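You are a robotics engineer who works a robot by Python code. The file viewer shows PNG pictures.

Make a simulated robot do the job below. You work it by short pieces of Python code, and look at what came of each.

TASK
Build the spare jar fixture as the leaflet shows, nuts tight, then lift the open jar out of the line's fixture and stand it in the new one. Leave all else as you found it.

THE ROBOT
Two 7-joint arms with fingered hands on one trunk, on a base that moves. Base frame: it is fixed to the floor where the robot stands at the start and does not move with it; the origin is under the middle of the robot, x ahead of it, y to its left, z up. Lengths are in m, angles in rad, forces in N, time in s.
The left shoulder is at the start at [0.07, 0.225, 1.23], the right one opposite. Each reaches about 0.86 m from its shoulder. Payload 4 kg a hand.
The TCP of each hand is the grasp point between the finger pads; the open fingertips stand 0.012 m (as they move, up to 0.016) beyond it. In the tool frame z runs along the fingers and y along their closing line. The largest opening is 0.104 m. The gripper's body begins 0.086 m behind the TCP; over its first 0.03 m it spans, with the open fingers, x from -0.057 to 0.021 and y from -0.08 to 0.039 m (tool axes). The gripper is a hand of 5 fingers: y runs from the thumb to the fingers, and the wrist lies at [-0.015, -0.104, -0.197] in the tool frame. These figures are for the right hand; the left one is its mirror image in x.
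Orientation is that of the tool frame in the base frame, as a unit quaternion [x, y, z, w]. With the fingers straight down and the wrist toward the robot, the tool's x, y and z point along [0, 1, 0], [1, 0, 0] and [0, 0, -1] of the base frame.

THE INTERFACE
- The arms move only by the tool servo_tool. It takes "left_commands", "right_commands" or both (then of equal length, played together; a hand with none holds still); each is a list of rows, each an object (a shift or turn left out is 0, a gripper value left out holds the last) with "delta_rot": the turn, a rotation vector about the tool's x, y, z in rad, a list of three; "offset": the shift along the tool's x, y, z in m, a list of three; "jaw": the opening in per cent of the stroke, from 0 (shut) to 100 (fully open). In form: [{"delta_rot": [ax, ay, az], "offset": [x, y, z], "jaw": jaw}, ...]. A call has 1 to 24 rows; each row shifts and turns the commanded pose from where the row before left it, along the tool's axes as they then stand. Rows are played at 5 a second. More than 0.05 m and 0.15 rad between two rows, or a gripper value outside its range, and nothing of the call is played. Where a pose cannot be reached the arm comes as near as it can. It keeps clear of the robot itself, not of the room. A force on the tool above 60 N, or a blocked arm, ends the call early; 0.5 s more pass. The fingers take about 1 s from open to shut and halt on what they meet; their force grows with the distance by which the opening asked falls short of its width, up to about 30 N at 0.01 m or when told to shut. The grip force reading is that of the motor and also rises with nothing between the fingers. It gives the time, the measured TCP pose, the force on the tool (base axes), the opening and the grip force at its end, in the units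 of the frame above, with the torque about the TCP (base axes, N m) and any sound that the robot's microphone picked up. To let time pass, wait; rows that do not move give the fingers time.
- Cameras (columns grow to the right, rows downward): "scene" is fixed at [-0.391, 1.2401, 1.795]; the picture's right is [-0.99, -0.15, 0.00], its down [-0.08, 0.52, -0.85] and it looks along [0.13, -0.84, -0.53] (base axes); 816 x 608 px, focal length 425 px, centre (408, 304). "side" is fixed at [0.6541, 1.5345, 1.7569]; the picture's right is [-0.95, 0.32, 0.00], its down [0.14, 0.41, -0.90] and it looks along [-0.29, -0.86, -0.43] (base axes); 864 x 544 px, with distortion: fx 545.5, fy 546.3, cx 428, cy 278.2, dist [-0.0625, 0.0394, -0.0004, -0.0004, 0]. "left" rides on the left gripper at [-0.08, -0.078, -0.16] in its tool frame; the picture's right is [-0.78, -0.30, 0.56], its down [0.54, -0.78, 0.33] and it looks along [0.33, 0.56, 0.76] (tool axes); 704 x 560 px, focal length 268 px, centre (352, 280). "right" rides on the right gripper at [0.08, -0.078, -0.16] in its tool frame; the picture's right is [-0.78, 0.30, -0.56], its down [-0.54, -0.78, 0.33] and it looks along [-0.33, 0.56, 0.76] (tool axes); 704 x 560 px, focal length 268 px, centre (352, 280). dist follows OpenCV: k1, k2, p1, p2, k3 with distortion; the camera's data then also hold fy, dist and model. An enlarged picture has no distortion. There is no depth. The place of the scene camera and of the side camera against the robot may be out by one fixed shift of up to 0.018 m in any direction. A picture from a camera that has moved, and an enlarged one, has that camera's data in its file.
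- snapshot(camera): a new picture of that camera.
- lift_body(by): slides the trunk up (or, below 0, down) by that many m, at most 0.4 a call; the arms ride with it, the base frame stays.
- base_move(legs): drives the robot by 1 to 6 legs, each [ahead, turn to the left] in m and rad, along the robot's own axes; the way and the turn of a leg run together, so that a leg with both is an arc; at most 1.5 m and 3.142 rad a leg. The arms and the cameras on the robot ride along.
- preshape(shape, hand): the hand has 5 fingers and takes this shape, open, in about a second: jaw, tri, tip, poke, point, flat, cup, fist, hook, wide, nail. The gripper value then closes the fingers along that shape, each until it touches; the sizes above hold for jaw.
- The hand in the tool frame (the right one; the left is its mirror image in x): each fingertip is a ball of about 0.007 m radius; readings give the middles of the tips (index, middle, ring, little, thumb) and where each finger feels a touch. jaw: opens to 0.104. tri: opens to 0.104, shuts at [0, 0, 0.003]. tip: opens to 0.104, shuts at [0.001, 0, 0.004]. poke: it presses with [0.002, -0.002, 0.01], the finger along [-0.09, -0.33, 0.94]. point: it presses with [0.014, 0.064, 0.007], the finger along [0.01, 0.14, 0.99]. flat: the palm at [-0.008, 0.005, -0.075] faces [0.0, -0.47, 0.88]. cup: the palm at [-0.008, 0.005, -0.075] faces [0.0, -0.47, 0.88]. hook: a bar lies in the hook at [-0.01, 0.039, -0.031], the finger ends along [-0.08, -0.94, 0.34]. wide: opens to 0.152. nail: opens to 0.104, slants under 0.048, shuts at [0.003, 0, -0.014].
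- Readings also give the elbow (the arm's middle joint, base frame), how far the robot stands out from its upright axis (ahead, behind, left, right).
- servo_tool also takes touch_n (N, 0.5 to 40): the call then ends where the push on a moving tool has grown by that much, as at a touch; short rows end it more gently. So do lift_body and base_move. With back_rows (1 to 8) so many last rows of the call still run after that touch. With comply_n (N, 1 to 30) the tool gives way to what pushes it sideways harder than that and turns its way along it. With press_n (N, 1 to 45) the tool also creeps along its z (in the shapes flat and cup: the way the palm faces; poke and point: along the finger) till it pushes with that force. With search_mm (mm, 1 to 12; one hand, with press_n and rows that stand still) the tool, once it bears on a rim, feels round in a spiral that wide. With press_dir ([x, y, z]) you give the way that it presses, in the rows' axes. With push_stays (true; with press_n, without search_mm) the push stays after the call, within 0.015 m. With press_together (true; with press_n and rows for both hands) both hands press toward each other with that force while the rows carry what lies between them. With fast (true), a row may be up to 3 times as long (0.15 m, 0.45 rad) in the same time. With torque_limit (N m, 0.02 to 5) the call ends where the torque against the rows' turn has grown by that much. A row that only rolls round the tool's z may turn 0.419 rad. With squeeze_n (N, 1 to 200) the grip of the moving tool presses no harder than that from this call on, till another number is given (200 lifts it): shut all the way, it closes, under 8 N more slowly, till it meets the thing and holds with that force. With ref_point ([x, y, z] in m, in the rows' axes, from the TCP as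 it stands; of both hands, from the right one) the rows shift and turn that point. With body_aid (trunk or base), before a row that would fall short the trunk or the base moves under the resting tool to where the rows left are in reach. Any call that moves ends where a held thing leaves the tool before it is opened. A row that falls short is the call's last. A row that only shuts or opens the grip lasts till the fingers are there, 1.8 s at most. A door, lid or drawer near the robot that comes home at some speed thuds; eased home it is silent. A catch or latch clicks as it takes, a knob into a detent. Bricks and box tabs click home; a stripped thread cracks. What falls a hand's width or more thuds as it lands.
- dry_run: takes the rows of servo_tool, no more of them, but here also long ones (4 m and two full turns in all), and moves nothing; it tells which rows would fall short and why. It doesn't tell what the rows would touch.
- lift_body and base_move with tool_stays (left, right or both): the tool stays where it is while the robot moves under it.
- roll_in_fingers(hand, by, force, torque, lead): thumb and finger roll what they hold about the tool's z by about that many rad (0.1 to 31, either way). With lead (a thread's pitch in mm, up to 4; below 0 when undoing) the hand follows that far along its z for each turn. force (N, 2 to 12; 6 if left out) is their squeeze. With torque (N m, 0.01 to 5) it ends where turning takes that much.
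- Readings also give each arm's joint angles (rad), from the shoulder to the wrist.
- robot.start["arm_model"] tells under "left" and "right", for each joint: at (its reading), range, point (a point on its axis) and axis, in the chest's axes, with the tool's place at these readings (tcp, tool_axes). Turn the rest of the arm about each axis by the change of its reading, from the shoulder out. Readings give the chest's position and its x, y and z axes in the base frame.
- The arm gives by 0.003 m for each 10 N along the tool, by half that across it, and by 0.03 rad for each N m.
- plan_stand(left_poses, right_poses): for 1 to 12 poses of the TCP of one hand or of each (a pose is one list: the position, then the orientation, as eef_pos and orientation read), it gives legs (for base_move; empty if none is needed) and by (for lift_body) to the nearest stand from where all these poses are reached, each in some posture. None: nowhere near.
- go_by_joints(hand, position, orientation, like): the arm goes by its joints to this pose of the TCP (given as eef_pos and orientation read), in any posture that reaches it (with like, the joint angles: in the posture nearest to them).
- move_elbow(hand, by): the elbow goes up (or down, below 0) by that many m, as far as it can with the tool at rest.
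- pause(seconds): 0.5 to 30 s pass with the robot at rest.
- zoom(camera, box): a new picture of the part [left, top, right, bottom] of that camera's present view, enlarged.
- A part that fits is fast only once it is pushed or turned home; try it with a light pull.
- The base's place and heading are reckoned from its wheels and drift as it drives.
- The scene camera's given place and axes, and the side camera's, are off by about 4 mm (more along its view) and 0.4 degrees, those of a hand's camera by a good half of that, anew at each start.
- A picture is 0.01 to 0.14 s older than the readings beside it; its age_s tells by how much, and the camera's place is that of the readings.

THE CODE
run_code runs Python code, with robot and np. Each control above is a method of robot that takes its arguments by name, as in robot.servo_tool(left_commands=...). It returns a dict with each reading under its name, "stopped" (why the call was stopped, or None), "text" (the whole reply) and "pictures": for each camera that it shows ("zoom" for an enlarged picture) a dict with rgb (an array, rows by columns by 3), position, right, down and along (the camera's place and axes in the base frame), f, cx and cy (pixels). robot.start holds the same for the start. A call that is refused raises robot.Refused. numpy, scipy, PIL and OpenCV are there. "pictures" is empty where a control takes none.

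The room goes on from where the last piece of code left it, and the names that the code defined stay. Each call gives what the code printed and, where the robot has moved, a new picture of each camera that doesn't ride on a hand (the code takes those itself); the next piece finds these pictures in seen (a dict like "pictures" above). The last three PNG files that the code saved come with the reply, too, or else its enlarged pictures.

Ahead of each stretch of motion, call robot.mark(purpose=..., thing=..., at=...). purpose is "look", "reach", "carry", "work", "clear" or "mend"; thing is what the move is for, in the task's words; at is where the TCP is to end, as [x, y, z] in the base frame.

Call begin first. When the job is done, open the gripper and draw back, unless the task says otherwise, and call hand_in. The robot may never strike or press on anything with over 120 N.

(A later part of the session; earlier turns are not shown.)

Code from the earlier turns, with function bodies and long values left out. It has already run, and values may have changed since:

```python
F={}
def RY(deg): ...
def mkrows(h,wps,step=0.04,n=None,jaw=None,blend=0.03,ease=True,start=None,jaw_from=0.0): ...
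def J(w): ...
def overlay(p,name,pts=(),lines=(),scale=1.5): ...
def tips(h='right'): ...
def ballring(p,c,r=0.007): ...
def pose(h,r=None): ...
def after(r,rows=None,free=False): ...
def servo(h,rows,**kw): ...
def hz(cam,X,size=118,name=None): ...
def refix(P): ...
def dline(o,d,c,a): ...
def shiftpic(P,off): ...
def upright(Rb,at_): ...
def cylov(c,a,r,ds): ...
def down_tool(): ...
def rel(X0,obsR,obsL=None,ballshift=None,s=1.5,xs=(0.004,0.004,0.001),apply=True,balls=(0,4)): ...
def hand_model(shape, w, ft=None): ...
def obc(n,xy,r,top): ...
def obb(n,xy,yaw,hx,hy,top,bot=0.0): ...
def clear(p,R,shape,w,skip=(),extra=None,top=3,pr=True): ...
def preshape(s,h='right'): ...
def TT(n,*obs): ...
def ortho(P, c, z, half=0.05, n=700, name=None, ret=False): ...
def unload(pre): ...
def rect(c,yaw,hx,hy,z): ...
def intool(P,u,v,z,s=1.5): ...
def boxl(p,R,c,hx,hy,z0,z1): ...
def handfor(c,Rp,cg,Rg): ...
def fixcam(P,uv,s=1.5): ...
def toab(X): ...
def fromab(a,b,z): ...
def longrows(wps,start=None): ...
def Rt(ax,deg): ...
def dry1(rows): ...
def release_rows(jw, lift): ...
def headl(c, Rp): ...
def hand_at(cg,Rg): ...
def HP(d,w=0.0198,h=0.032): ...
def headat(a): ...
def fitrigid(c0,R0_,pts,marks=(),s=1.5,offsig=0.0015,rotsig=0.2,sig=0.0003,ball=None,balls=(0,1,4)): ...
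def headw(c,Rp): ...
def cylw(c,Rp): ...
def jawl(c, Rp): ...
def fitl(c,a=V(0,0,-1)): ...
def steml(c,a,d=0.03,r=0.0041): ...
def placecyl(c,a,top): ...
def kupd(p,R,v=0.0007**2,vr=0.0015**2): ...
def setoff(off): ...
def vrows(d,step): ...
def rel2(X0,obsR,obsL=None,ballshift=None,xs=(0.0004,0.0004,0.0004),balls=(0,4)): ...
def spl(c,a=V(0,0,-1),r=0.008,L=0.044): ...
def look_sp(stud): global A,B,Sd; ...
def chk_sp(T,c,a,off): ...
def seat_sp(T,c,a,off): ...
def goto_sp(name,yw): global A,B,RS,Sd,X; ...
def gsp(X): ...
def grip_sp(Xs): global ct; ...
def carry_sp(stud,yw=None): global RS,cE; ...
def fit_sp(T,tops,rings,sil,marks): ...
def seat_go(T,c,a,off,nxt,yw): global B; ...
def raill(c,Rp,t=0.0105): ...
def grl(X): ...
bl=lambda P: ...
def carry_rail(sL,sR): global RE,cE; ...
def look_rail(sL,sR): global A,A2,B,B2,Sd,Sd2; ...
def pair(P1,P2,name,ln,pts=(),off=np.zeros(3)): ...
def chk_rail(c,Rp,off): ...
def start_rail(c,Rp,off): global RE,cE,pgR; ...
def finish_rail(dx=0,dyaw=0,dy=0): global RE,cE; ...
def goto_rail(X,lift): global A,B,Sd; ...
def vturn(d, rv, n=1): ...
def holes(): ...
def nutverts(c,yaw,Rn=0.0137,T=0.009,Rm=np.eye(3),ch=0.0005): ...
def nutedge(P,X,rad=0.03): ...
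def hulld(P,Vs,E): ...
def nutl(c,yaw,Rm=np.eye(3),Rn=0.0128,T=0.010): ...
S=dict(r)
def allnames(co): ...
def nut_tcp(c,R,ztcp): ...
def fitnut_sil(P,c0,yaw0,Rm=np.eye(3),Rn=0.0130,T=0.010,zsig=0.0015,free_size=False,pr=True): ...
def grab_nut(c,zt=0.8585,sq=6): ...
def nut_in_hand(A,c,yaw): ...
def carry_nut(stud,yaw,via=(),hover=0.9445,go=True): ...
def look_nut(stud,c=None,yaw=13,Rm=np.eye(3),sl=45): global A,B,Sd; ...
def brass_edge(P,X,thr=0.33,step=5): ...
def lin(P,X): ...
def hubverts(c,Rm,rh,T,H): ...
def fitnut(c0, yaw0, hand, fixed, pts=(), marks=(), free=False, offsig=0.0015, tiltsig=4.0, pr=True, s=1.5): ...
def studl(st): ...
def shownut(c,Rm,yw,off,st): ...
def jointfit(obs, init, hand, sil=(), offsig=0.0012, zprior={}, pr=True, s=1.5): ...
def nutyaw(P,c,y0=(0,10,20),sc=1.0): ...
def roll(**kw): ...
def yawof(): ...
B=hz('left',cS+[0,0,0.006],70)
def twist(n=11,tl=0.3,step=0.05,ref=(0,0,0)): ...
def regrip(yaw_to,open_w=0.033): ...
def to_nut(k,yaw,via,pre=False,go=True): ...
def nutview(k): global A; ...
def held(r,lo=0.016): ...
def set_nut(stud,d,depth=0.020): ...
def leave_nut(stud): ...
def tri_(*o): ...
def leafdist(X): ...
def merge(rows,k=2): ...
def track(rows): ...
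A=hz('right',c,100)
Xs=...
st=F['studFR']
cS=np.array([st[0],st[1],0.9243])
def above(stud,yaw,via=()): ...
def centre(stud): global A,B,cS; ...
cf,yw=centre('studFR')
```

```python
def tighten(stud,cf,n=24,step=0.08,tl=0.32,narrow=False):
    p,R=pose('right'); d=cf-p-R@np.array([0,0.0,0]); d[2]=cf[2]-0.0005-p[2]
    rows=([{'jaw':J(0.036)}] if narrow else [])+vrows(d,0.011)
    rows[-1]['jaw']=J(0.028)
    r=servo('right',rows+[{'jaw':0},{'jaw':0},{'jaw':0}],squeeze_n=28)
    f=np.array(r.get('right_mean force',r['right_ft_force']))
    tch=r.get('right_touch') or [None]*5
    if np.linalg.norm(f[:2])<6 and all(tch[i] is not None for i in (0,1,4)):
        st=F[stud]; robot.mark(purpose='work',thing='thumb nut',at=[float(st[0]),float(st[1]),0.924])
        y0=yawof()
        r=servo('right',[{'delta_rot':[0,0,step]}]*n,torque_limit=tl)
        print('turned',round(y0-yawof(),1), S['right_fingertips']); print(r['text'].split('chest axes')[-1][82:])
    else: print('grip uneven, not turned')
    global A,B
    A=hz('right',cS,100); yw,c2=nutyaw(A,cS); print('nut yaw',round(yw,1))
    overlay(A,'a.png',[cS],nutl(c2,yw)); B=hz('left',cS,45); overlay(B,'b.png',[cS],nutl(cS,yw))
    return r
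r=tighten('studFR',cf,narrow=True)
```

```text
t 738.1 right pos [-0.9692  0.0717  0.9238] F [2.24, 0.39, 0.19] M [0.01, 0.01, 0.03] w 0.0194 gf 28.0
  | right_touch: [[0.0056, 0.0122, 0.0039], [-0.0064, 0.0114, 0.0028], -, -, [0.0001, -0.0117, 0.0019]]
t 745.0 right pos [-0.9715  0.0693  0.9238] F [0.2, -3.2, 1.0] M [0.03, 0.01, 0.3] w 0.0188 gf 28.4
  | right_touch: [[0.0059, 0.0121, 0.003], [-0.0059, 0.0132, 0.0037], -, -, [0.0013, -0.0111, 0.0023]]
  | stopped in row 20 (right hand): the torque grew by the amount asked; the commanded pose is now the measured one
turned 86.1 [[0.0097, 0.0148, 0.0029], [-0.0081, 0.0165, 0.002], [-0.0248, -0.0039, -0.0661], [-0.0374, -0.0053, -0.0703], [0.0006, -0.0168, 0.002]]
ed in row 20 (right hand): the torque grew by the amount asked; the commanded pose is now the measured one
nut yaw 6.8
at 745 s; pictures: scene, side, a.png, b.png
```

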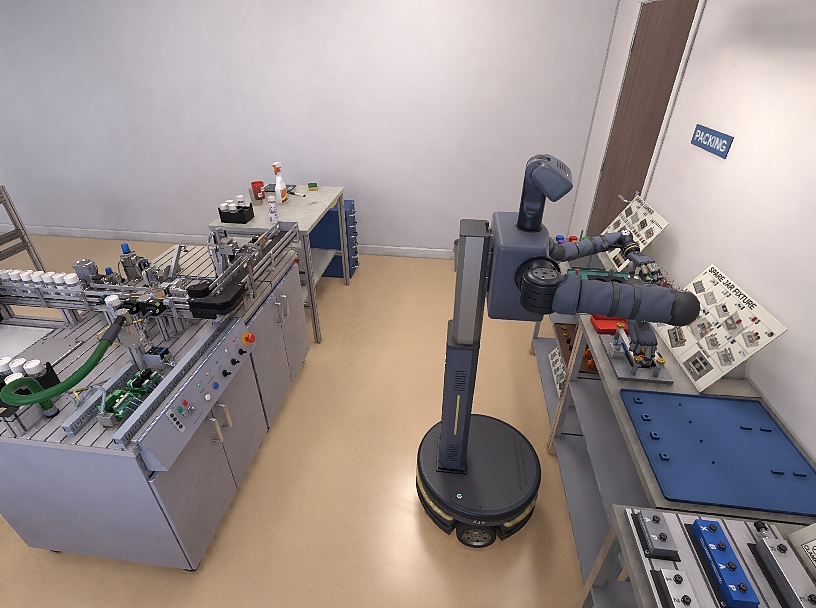

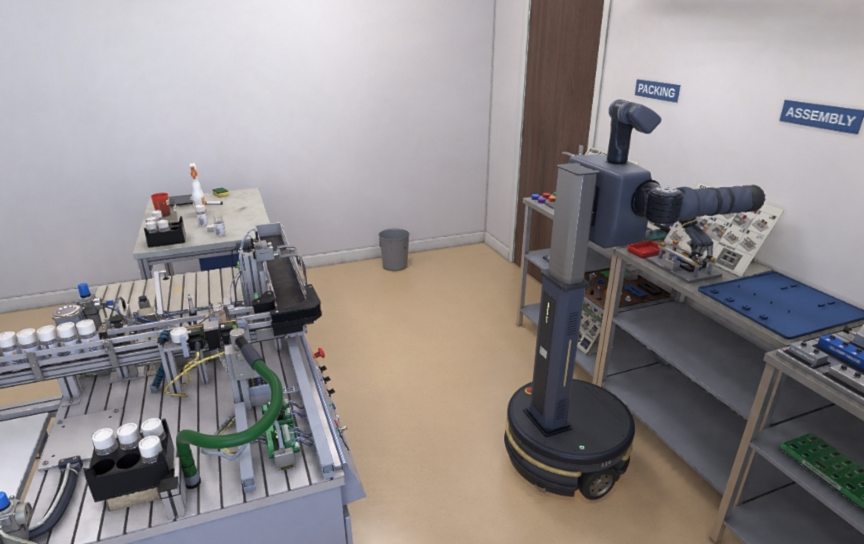

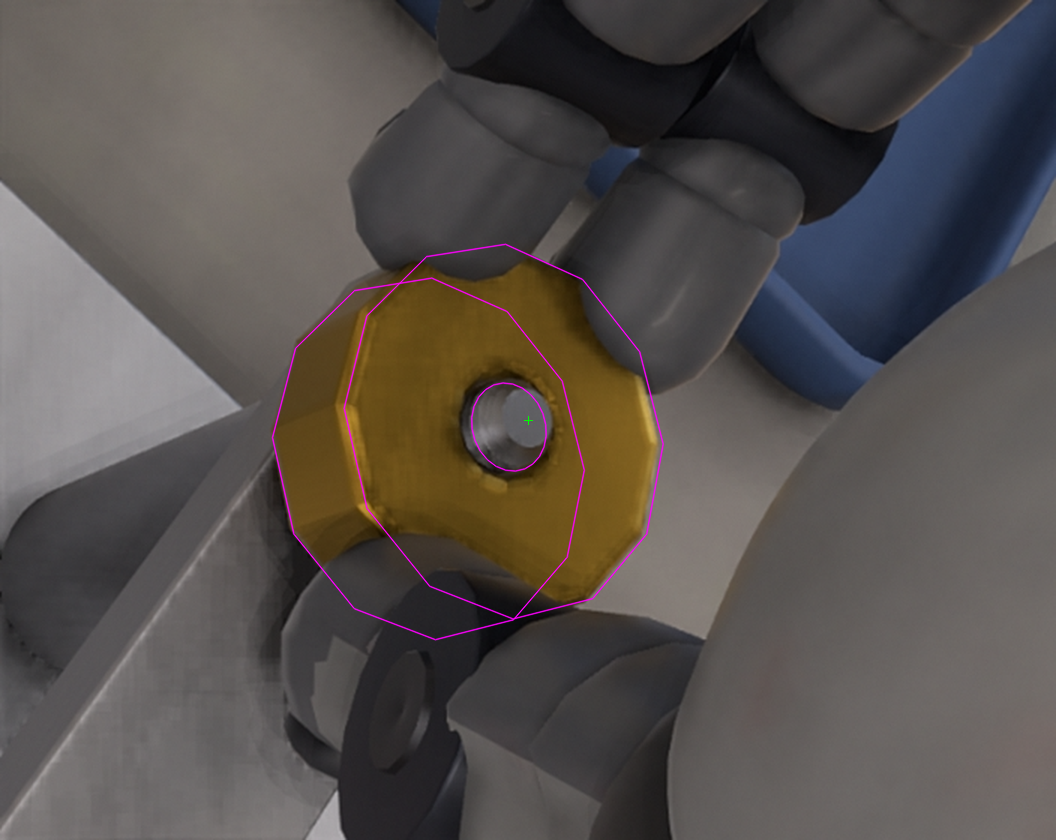

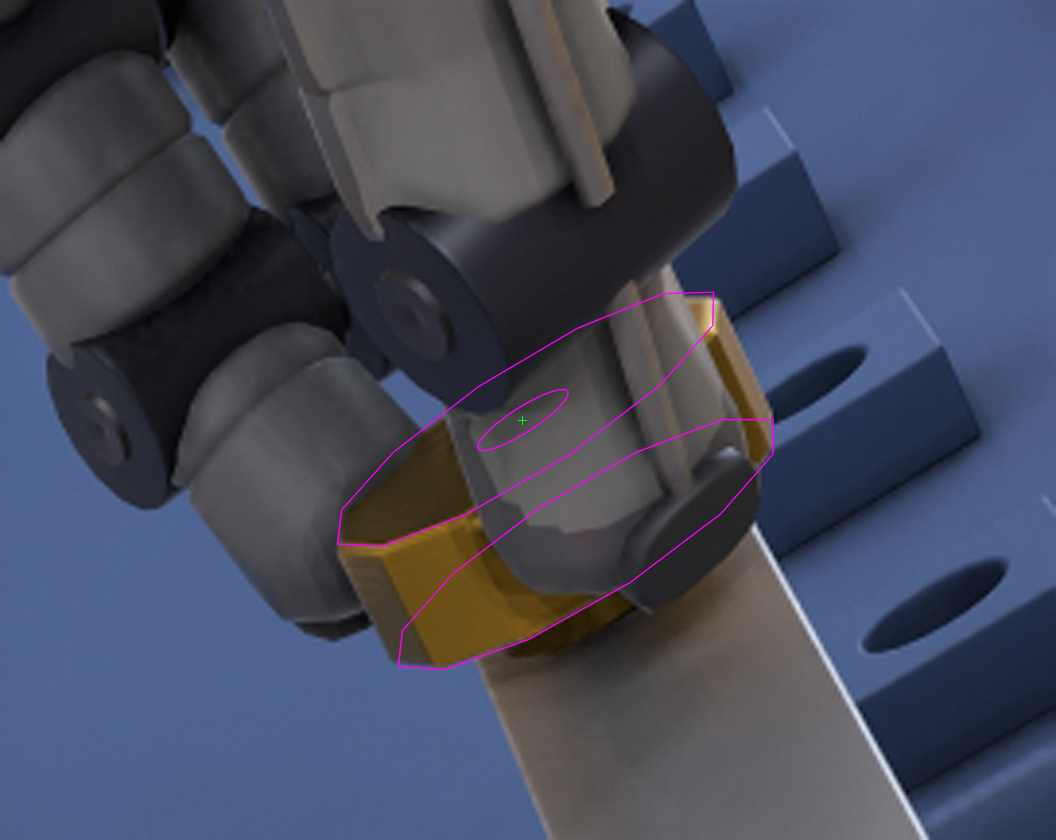

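```python
def last_bit(n=5,tl=0.09):
    y0=yawof()
    r=servo('right',[{'delta_rot':[0,0,0.04]}]*n+[{'offset':[0,0,0]}]*2,torque_limit=tl,squeeze_n=30)
    global A
    A=hz('right',cS,100); yw,c2=nutyaw(A,cS); print('turned',round(y0-yawof(),1),'nut yaw',round(yw,1),S['right_fingertips'])
    overlay(A,'a.png',[cS],nutl(c2,yw)); return r
r=last_bit()
```

```text
t 748.0 right pos [-0.9704  0.0804  0.9247] F [1.18, 12.88, 1.13] M [0.07, -0.02, 0.01] w 0.0059 gf 30.0
  | right_touch: [-, [-0.0047, 0.0018, 0.0044], -, -, -]
  | stopped in row 7 (right hand): the held thing left the tool; the commanded pose is now the measured one
turned 12.4 nut yaw 4.1 [[0.0063, 0.0125, 0.0045], [-0.0092, 0.0058, 0.0021], [-0.0248, -0.0039, -0.0661], [-0.0374, -0.0053, -0.0703], [0.0087, 0.0097, -0.005]]
at 748 s; pictures: scene, side, a.png
```

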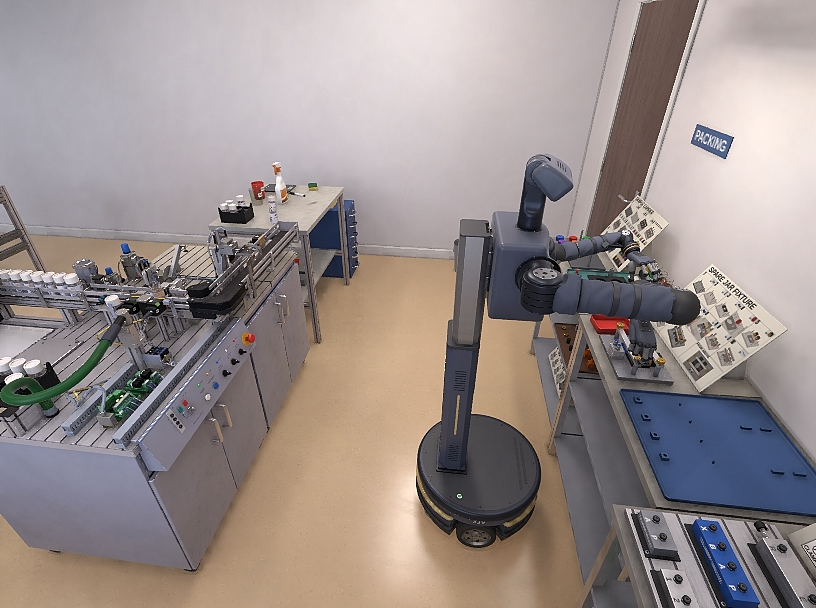

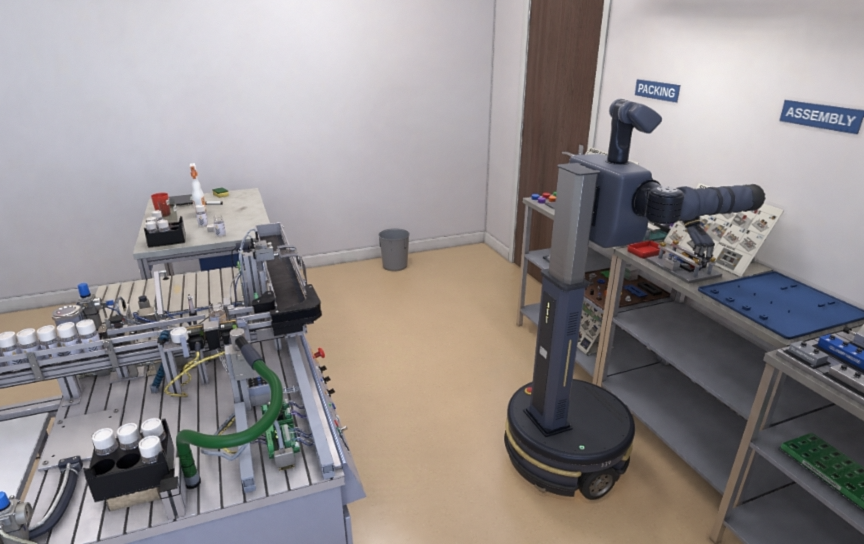

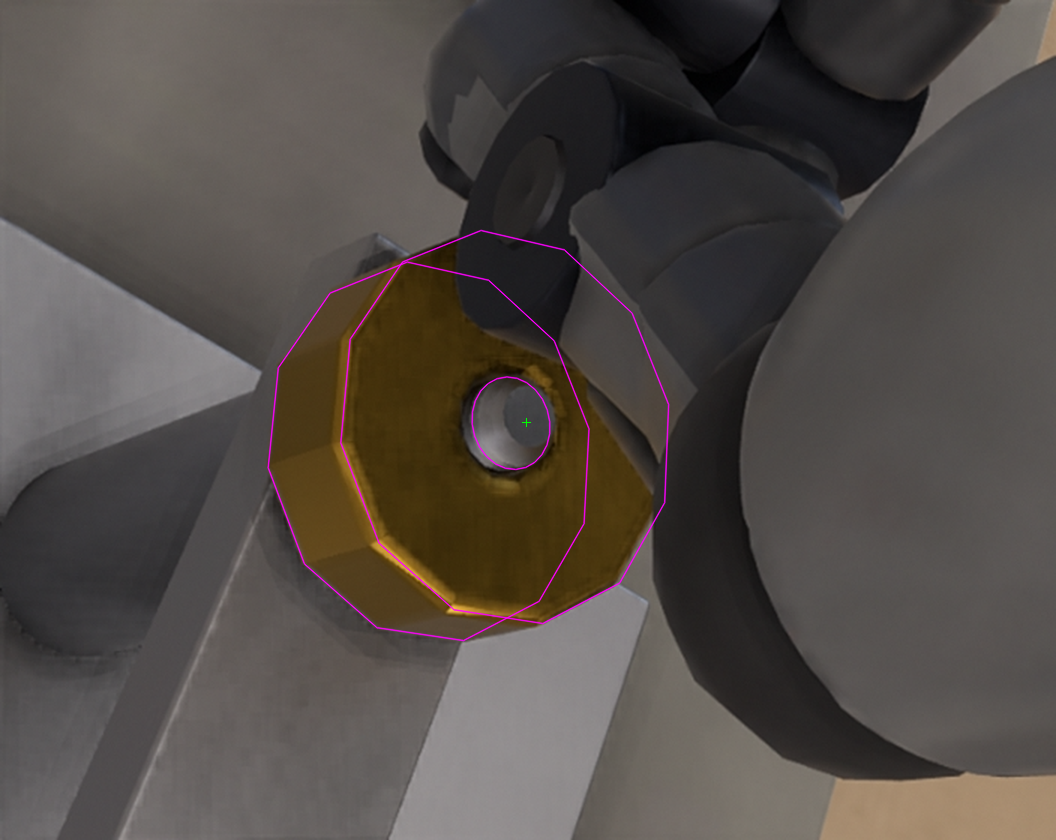

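```python
robot.mark(purpose='clear',thing='thumb nut',at=[-0.9704,0.085,0.950])
r=servo('right',vrows(np.array([0,0.004,0.002]),0.005)+vrows(np.array([0,0,0.024]),0.012),squeeze_n=18)
st=F['studBR']; robot.mark(purpose='reach',thing='thumb nut',at=[float(st[0]),float(st[1]),0.923])
rows=above('studBR',15); print(len(rows))
r=servo('right',rows+[{'offset':[0,0,0]}])
cf,yw=centre('studBR')
S1=hz('side',np.array([-1.0,-0.03,0.90]),70); overlay(S1,'c.png',[F[k] for k in ('studFL','studFR','studBL','studBR')])
print(robot.dry_run(right_commands=[{'offset':[0,0,0.021]}]+[{'delta_rot':[0,0,0.3]}]*6)['text'][:200])
```

```text
t 749.1 right pos [-0.9693  0.0795  0.9503] F [0.1, 0.0, 0.6] M [-0.02, 0.02, 0.01] w 0.0 gf 4.0
17
t 753.0 right pos [-1.0412  0.0699  0.944 ] F [-0.6, 0.2, -0.6] M [0.01, 0.02, -0.04] w 0.037 gf 0.2
nut yaw 10.0 nut [-1.0394  0.0711  0.9247] rel [  1.8   1.1 -19.3] hand yaw 15.2
every row is in reach
right fingertips at the last pose, as now bent (base frame): [[-1.051, 0.096, 0.919], [-1.033, 0.097, 0.919], [-1.015, 0.064, 0.979], [-1.004, 0.063, 0.985], [-1.04, 0.043, 0.92]
at 753 s; pictures: scene, side, a.png, b.png, c.png
```

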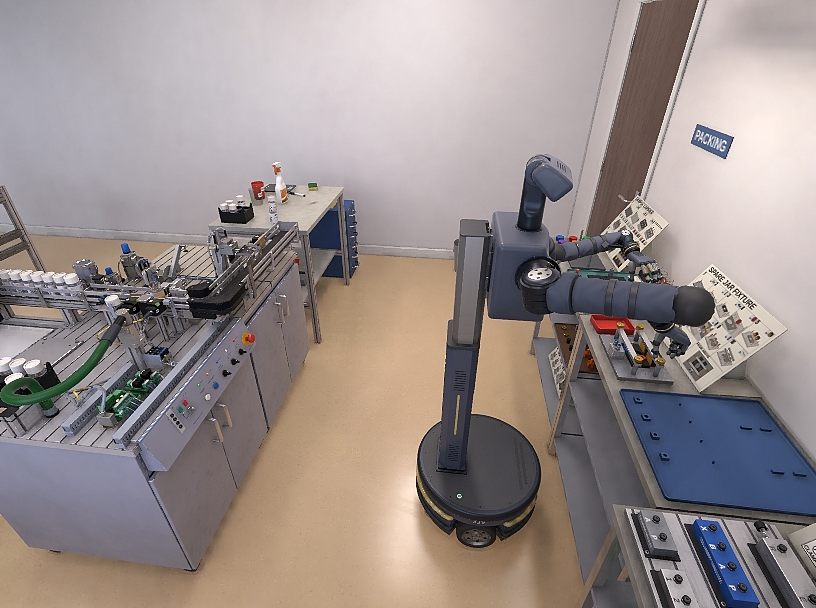

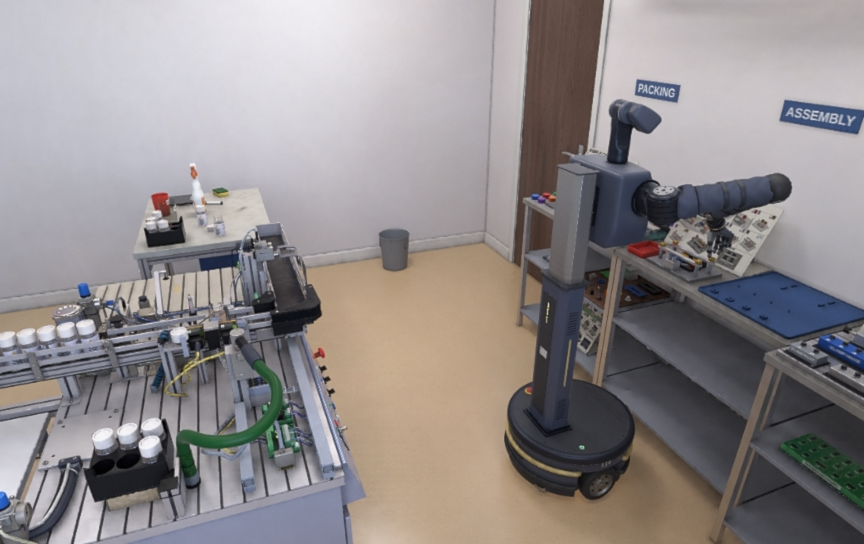

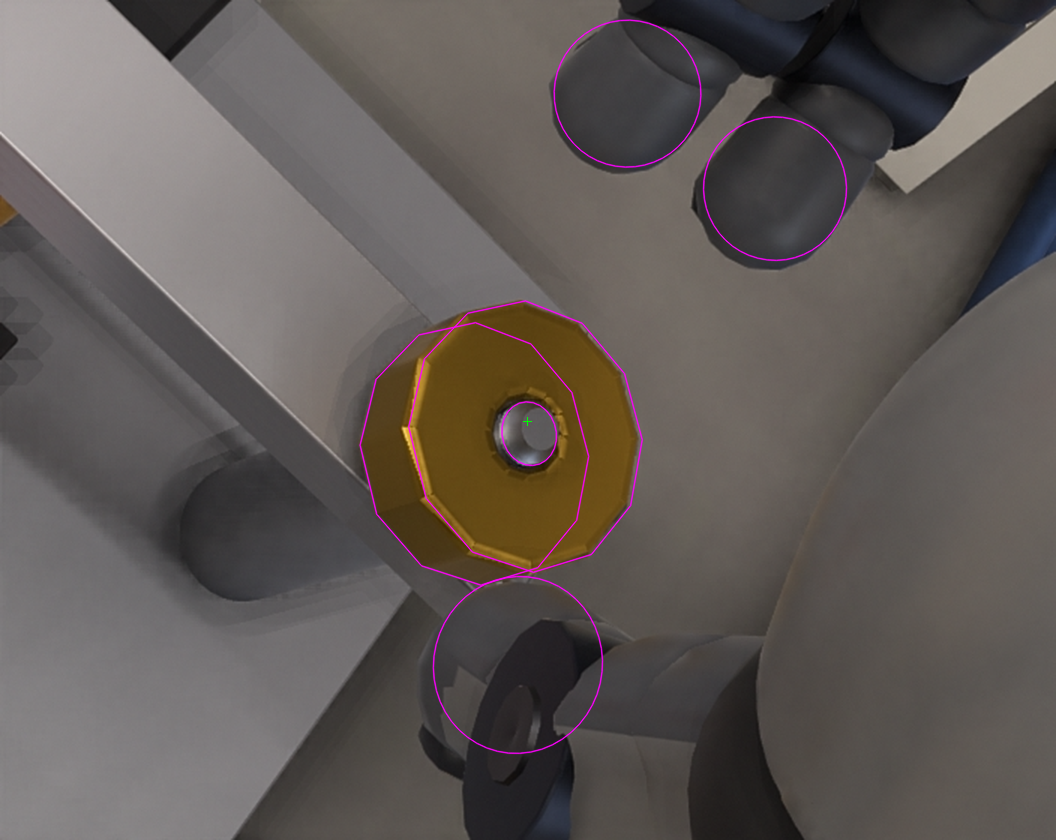

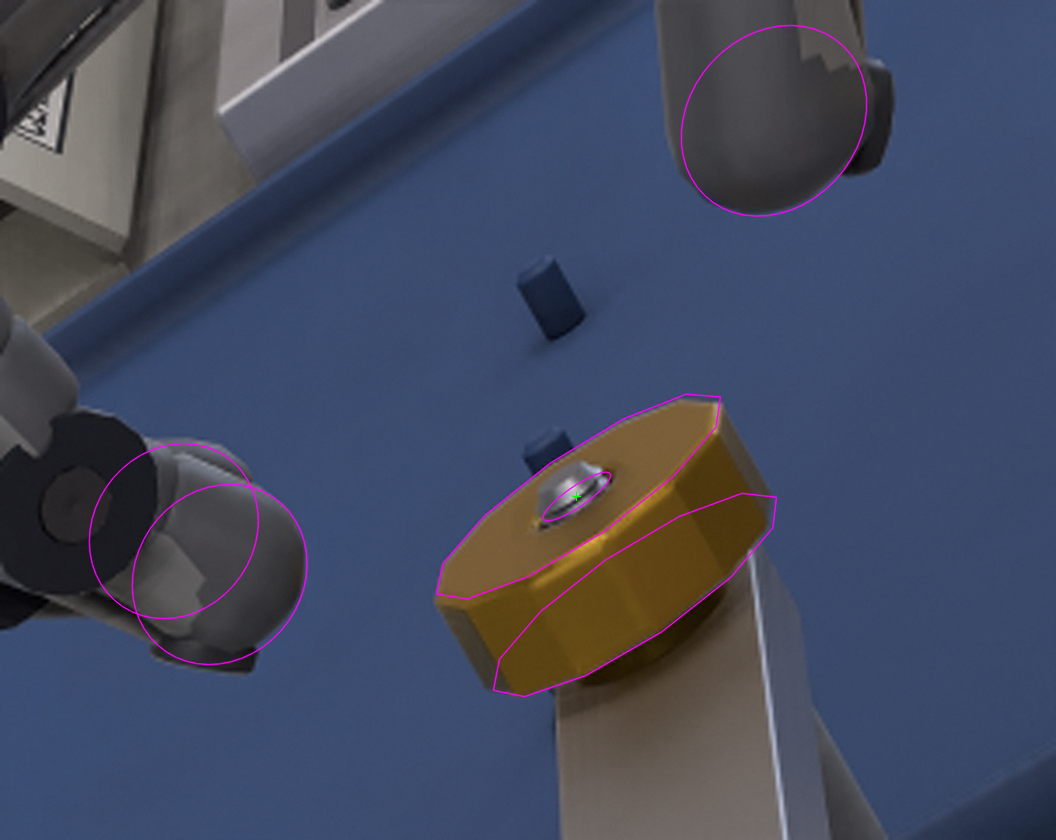

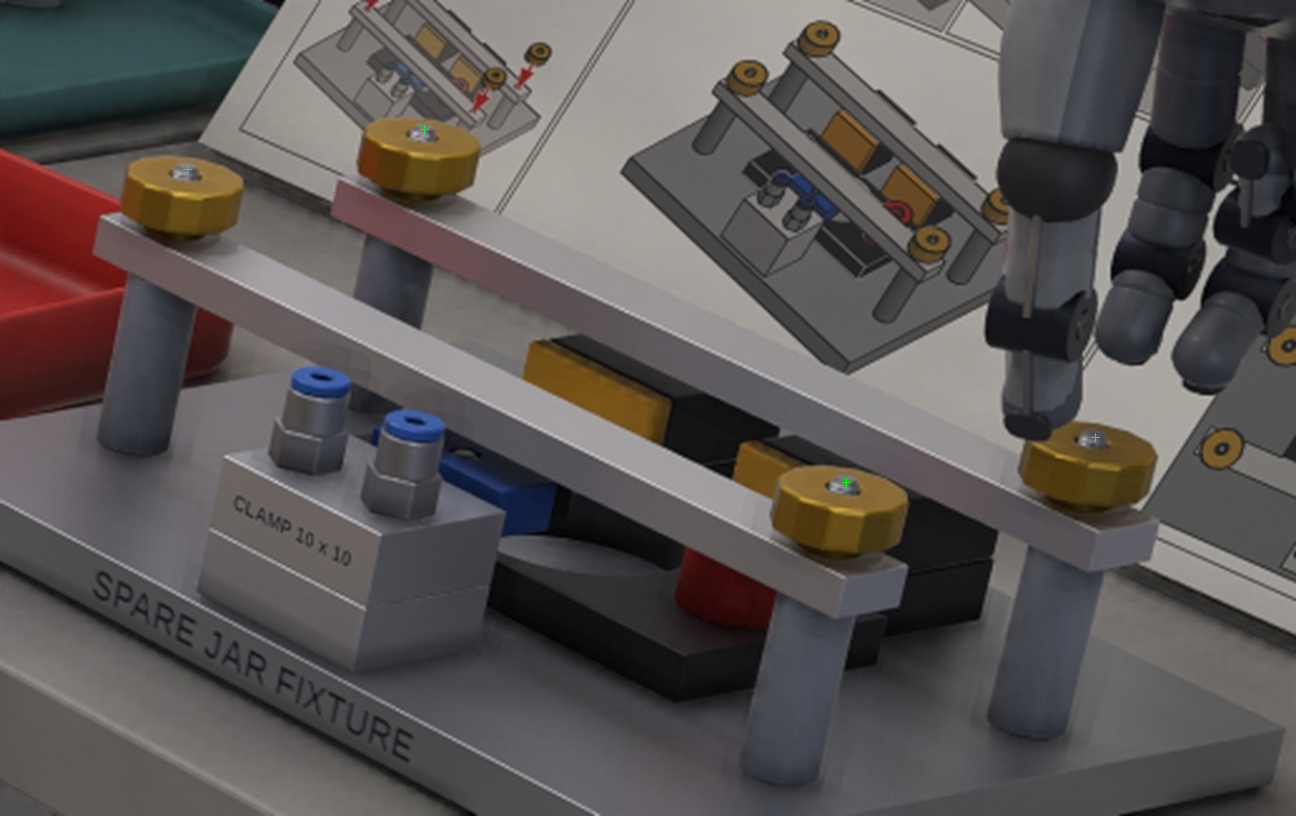

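```python
cf2=cf.copy(); cf2[2]=0.9233
r=tighten('studBR',cf2,n=18,step=0.075,tl=0.34)
```

```text
t 754.9 right pos [-1.0392  0.0716  0.9221] F [2.76, 1.2, 0.65] M [-0.01, 0.0, -0.03] w 0.0204 gf 28.1
  | right_touch: [[0.0072, 0.0129, 0.0031], [-0.0073, 0.0116, 0.002], -, -, [-0.0006, -0.0102, 0.0021]]
t 760.4 right pos [-1.0378  0.0713  0.9221] F [3.6, -0.5, 0.0] M [0.05, 0.02, 0.2] w 0.0187 gf 27.5
  | right_touch: [[0.0066, 0.0141, 0.0036], [-0.0054, 0.0113, 0.0052], -, -, [0.0013, -0.0112, 0.0021]]
turned 77.1 [[0.0075, 0.0175, 0.0043], [-0.0095, 0.0134, 0.0015], [-0.0249, -0.0043, -0.0664], [-0.0368, -0.0049, -0.0717], [-0.0014, -0.0152, 0.002]]

nut yaw 6.6
at 760 s; pictures: scene, side, a.png, b.png
```

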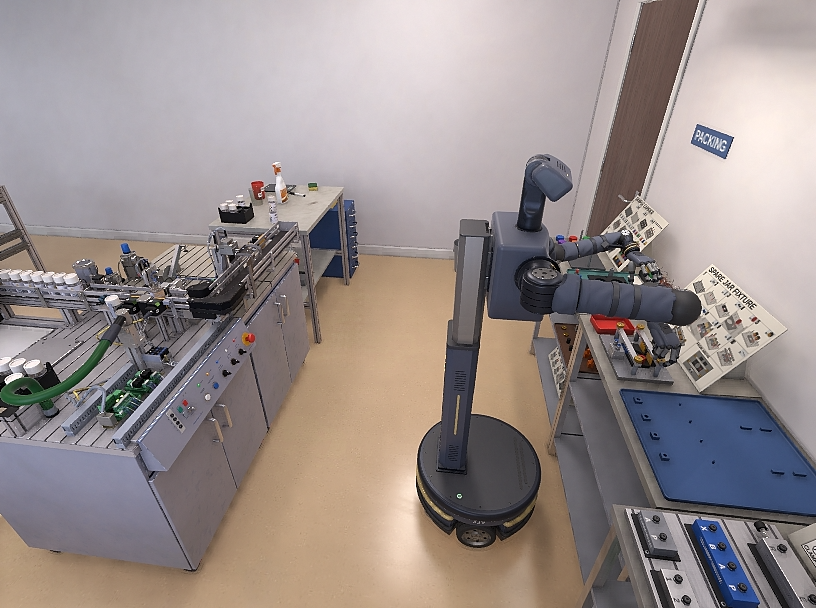

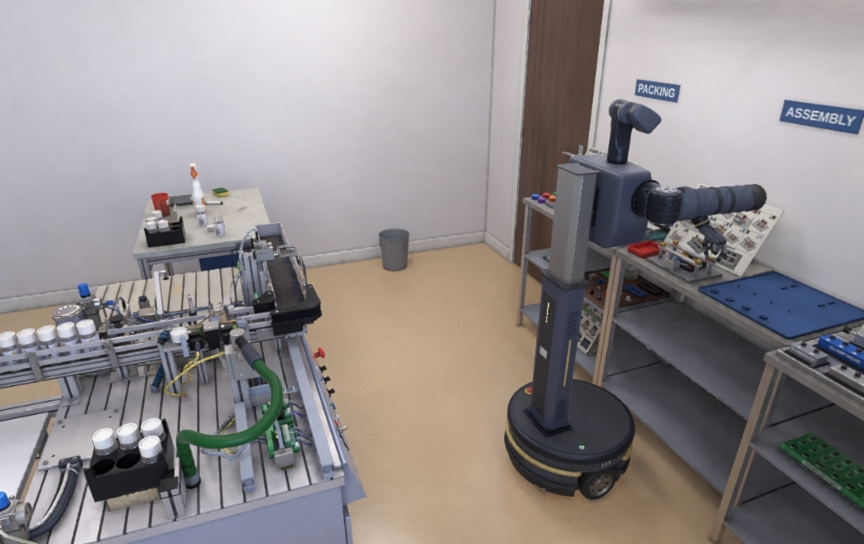

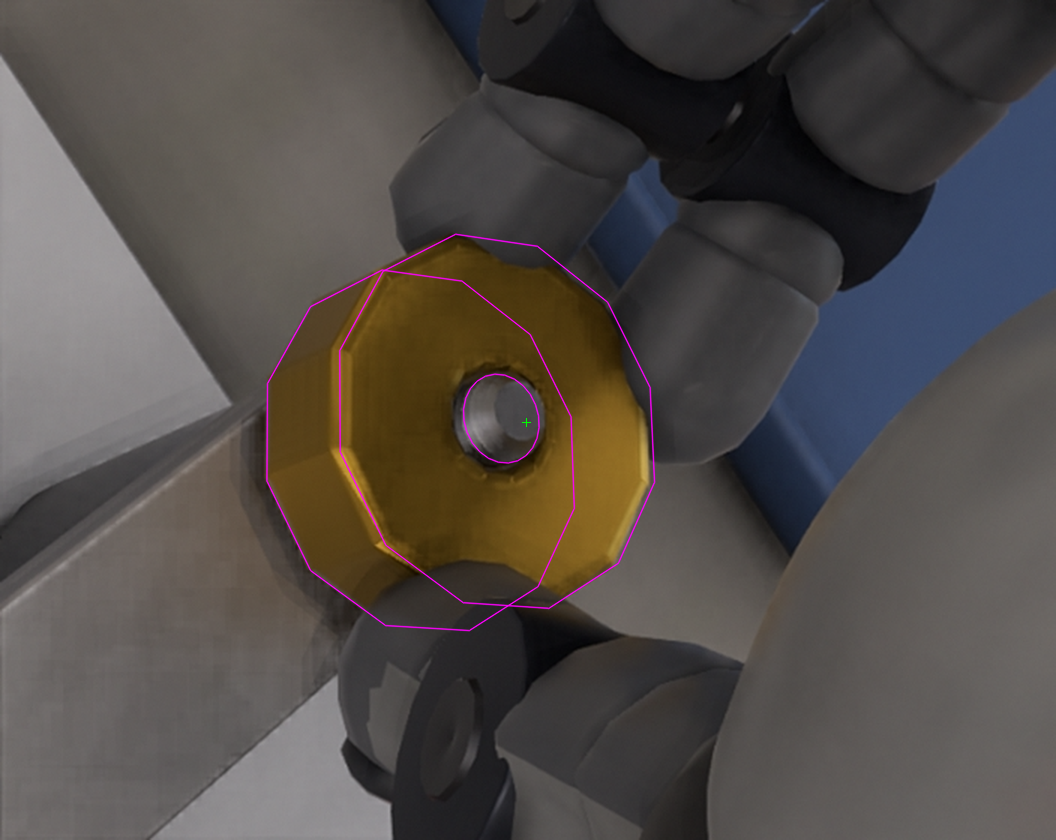

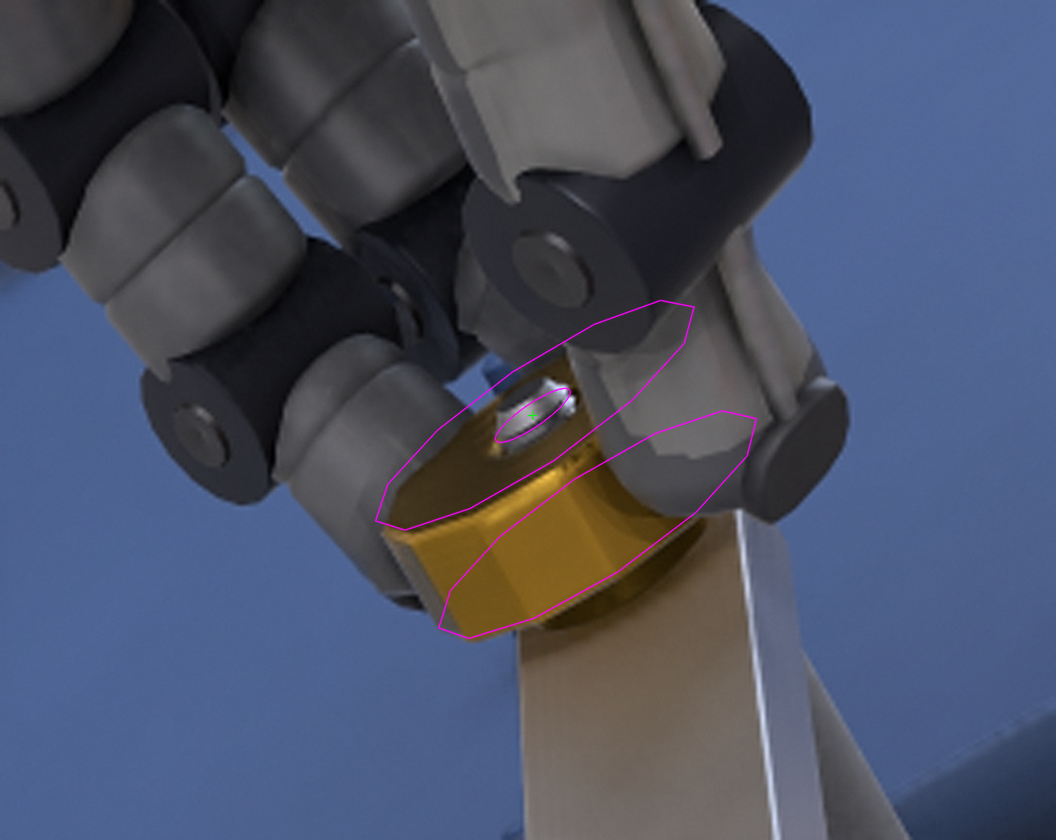

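```python
rows=regrip(-5)
r=servo('right',rows+[{'offset':[0,0,0]}])
A=hz('right',cS,100); yw,cf=nutyaw(A,cS); p,R=pose('right'); print(yw,np.round((cf-p)*1e3,1),yawof())
overlay(A,'a.png',[cS],nutl(cf,yw))
```

```text
t 763.1 right pos [-1.0381  0.0711  0.9223] F [-0.4, -0.1, 0.1] M [0.0, 0.0, -0.03] w 0.0333 gf 0.1
7.188548464963982 [-0.5 -1.   2.4] -5.309859266958313
at 763 s; pictures: scene, side, a.png
```

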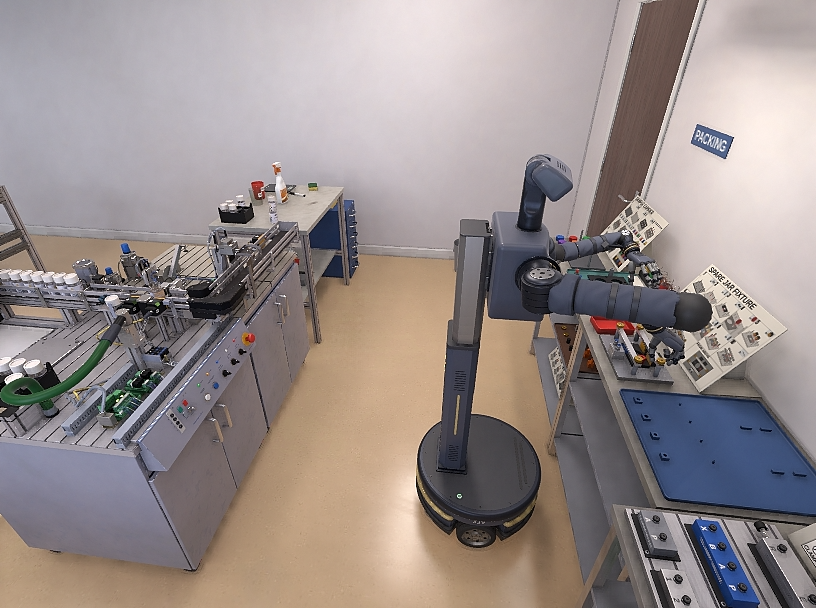

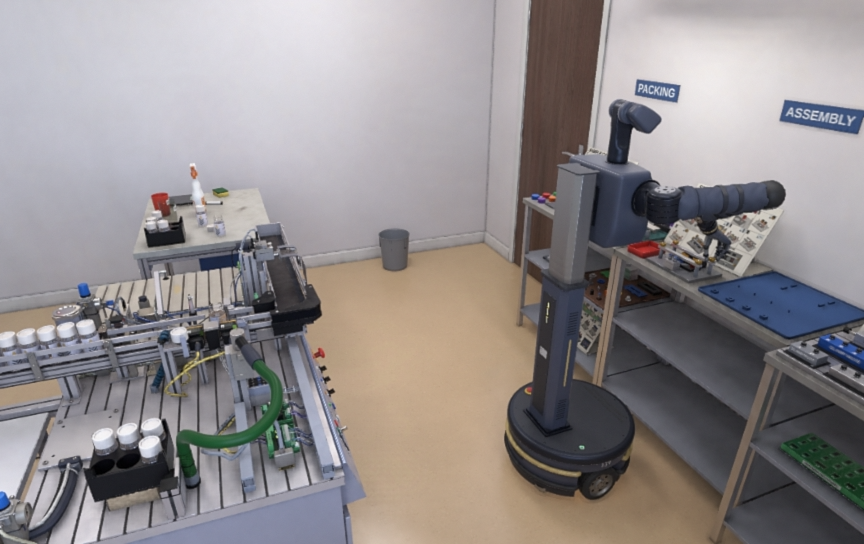

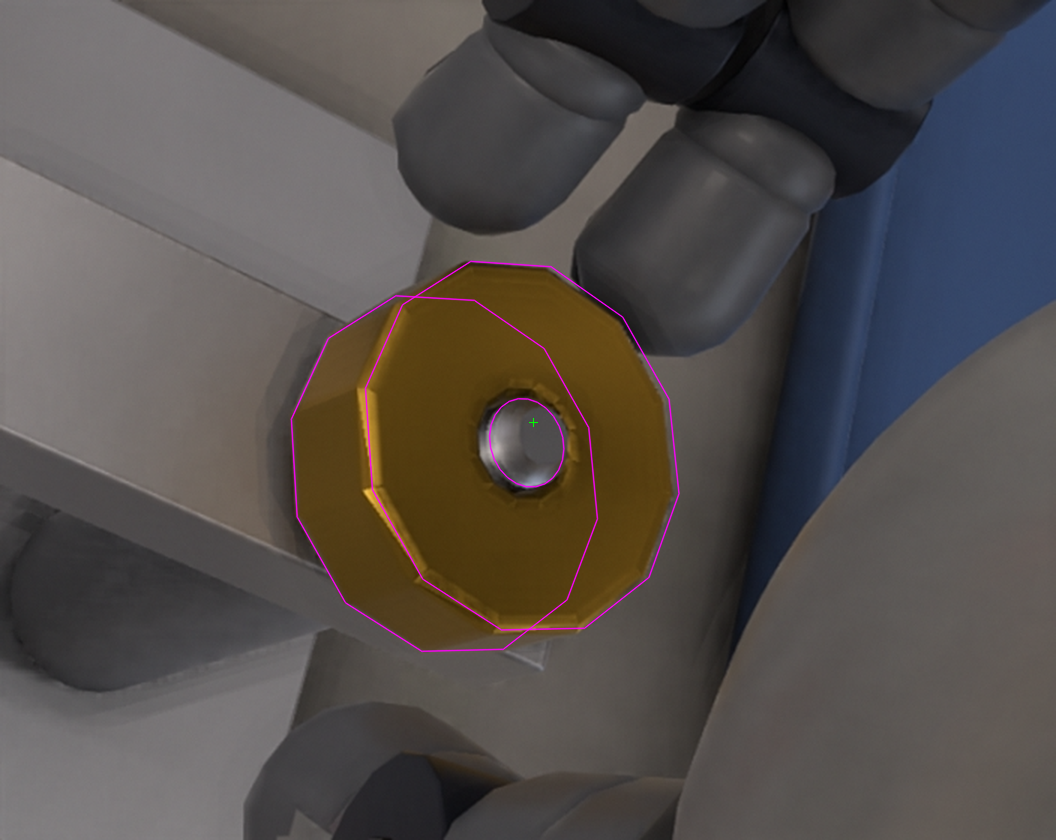

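```python
rows=vrows(np.array([0.0008,-0.0006,0.0003]),0.005); rows[0]['jaw']=0
r=servo('right',rows+[{'jaw':0},{'jaw':0},{'jaw':0}],squeeze_n=30)
y0=yawof()
r=servo('right',[{'delta_rot':[0,0,0.06]}]*7,torque_limit=0.34)
A=hz('right',cS,100); yw,c2=nutyaw(A,cS); print('turned',round(y0-yawof(),1),'nut yaw',round(yw,1),S['right_fingertips'])
overlay(A,'a.png',[cS],nutl(c2,yw))
```

```text
t 764.4 right pos [-1.0375  0.0706  0.9227] F [-0.84, 0.62, -0.33] M [0.0, 0.01, -0.04] w 0.0182 gf 20.9
  | right_touch: [[0.0068, 0.0127, 0.0036], [-0.0073, 0.0132, 0.0045], -, -, [-0.0001, -0.0106, 0.0033]]
t 766.3 right pos [-1.0378  0.0701  0.9224] F [0.2, -2.3, -0.1] M [-0.04, 0.1, 0.2] w 0.015 gf 29.7
  | right_touch: [[0.008, 0.0111, 0.0027], [-0.0092, 0.0122, 0.0031], -, -, [-0.0038, -0.009, 0.0016]]
turned 23.6 nut yaw 7.0 [[0.0119, 0.0151, 0.0031], [-0.0112, 0.0158, 0.0027], [-0.0244, -0.0047, -0.0662], [-0.0368, -0.0047, -0.0699], [-0.005, -0.0134, 0.0025]]
at 766 s; pictures: scene, side, a.png
```

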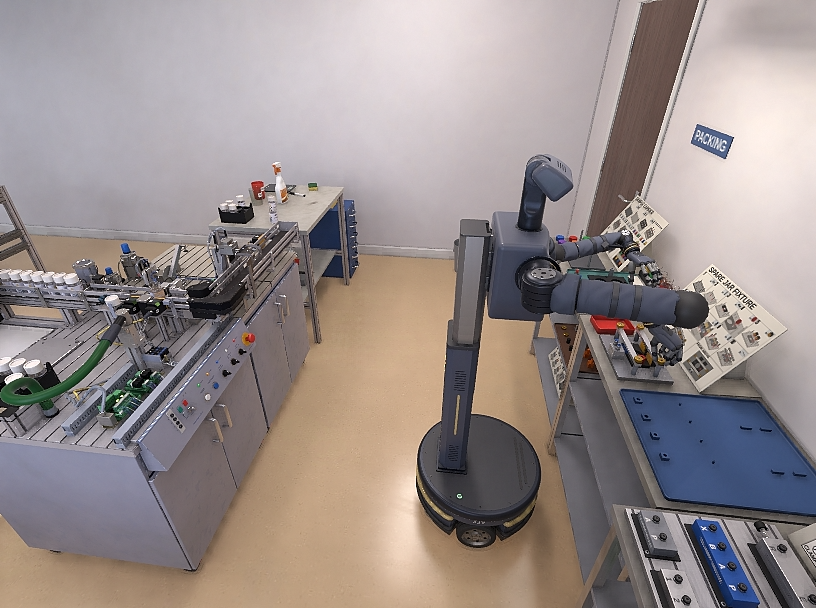

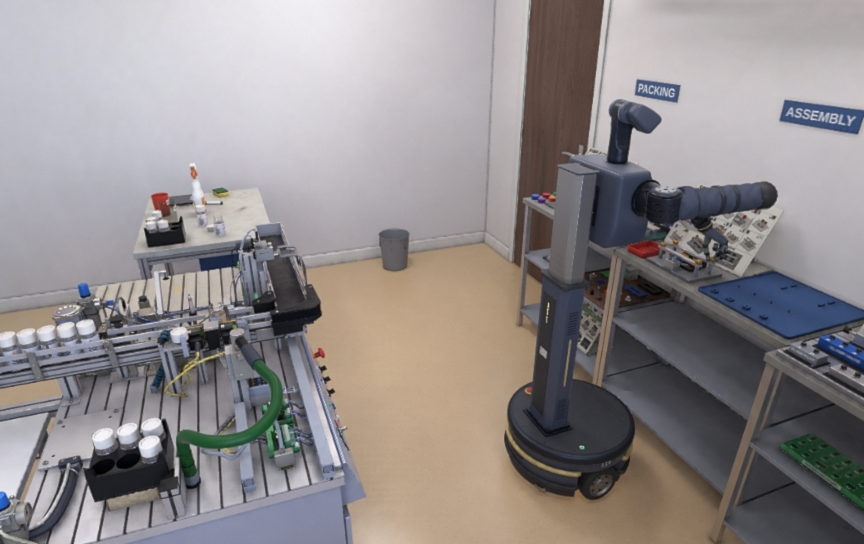

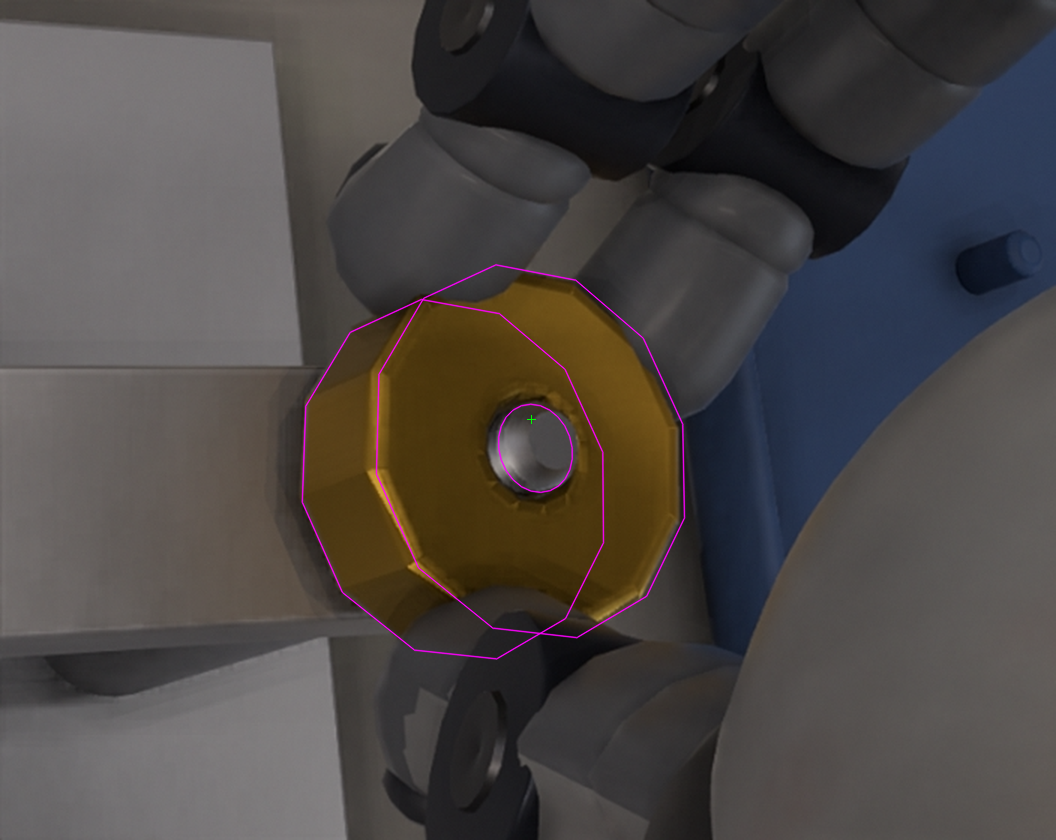

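```python
y0=yawof()
r=servo('right',[{'delta_rot':[0,0,0.05]}]*4,torque_limit=0.12)
A=hz('right',cS,100); yw,c2=nutyaw(A,cS); print('turned',round(y0-yawof(),1),'nut yaw',round(yw,1),S['right_fingertips'])
overlay(A,'a.png',[cS],nutl(c2,yw))
```

```text
t 767.6 right pos [-1.0332  0.0751  0.9209] F [10.0, 8.2, 1.2] M [0.03, 0.03, -0.15] w 0.0105 gf 30.2
  | right_touch: [[0.0172, 0.0119, 0.0031], [-0.0044, 0.0015, -0.0008], -, -, [0.0012, -0.0072, 0.001]]
turned 12.2 nut yaw 7.6 [[0.0185, 0.0156, 0.0041], [-0.0106, 0.0013, -0.003], [-0.0244, -0.0047, -0.0662], [-0.0368, -0.0047, -0.0699], [-0.0015, -0.0121, 0.0005]]
at 768 s; pictures: scene, side, a.png
```

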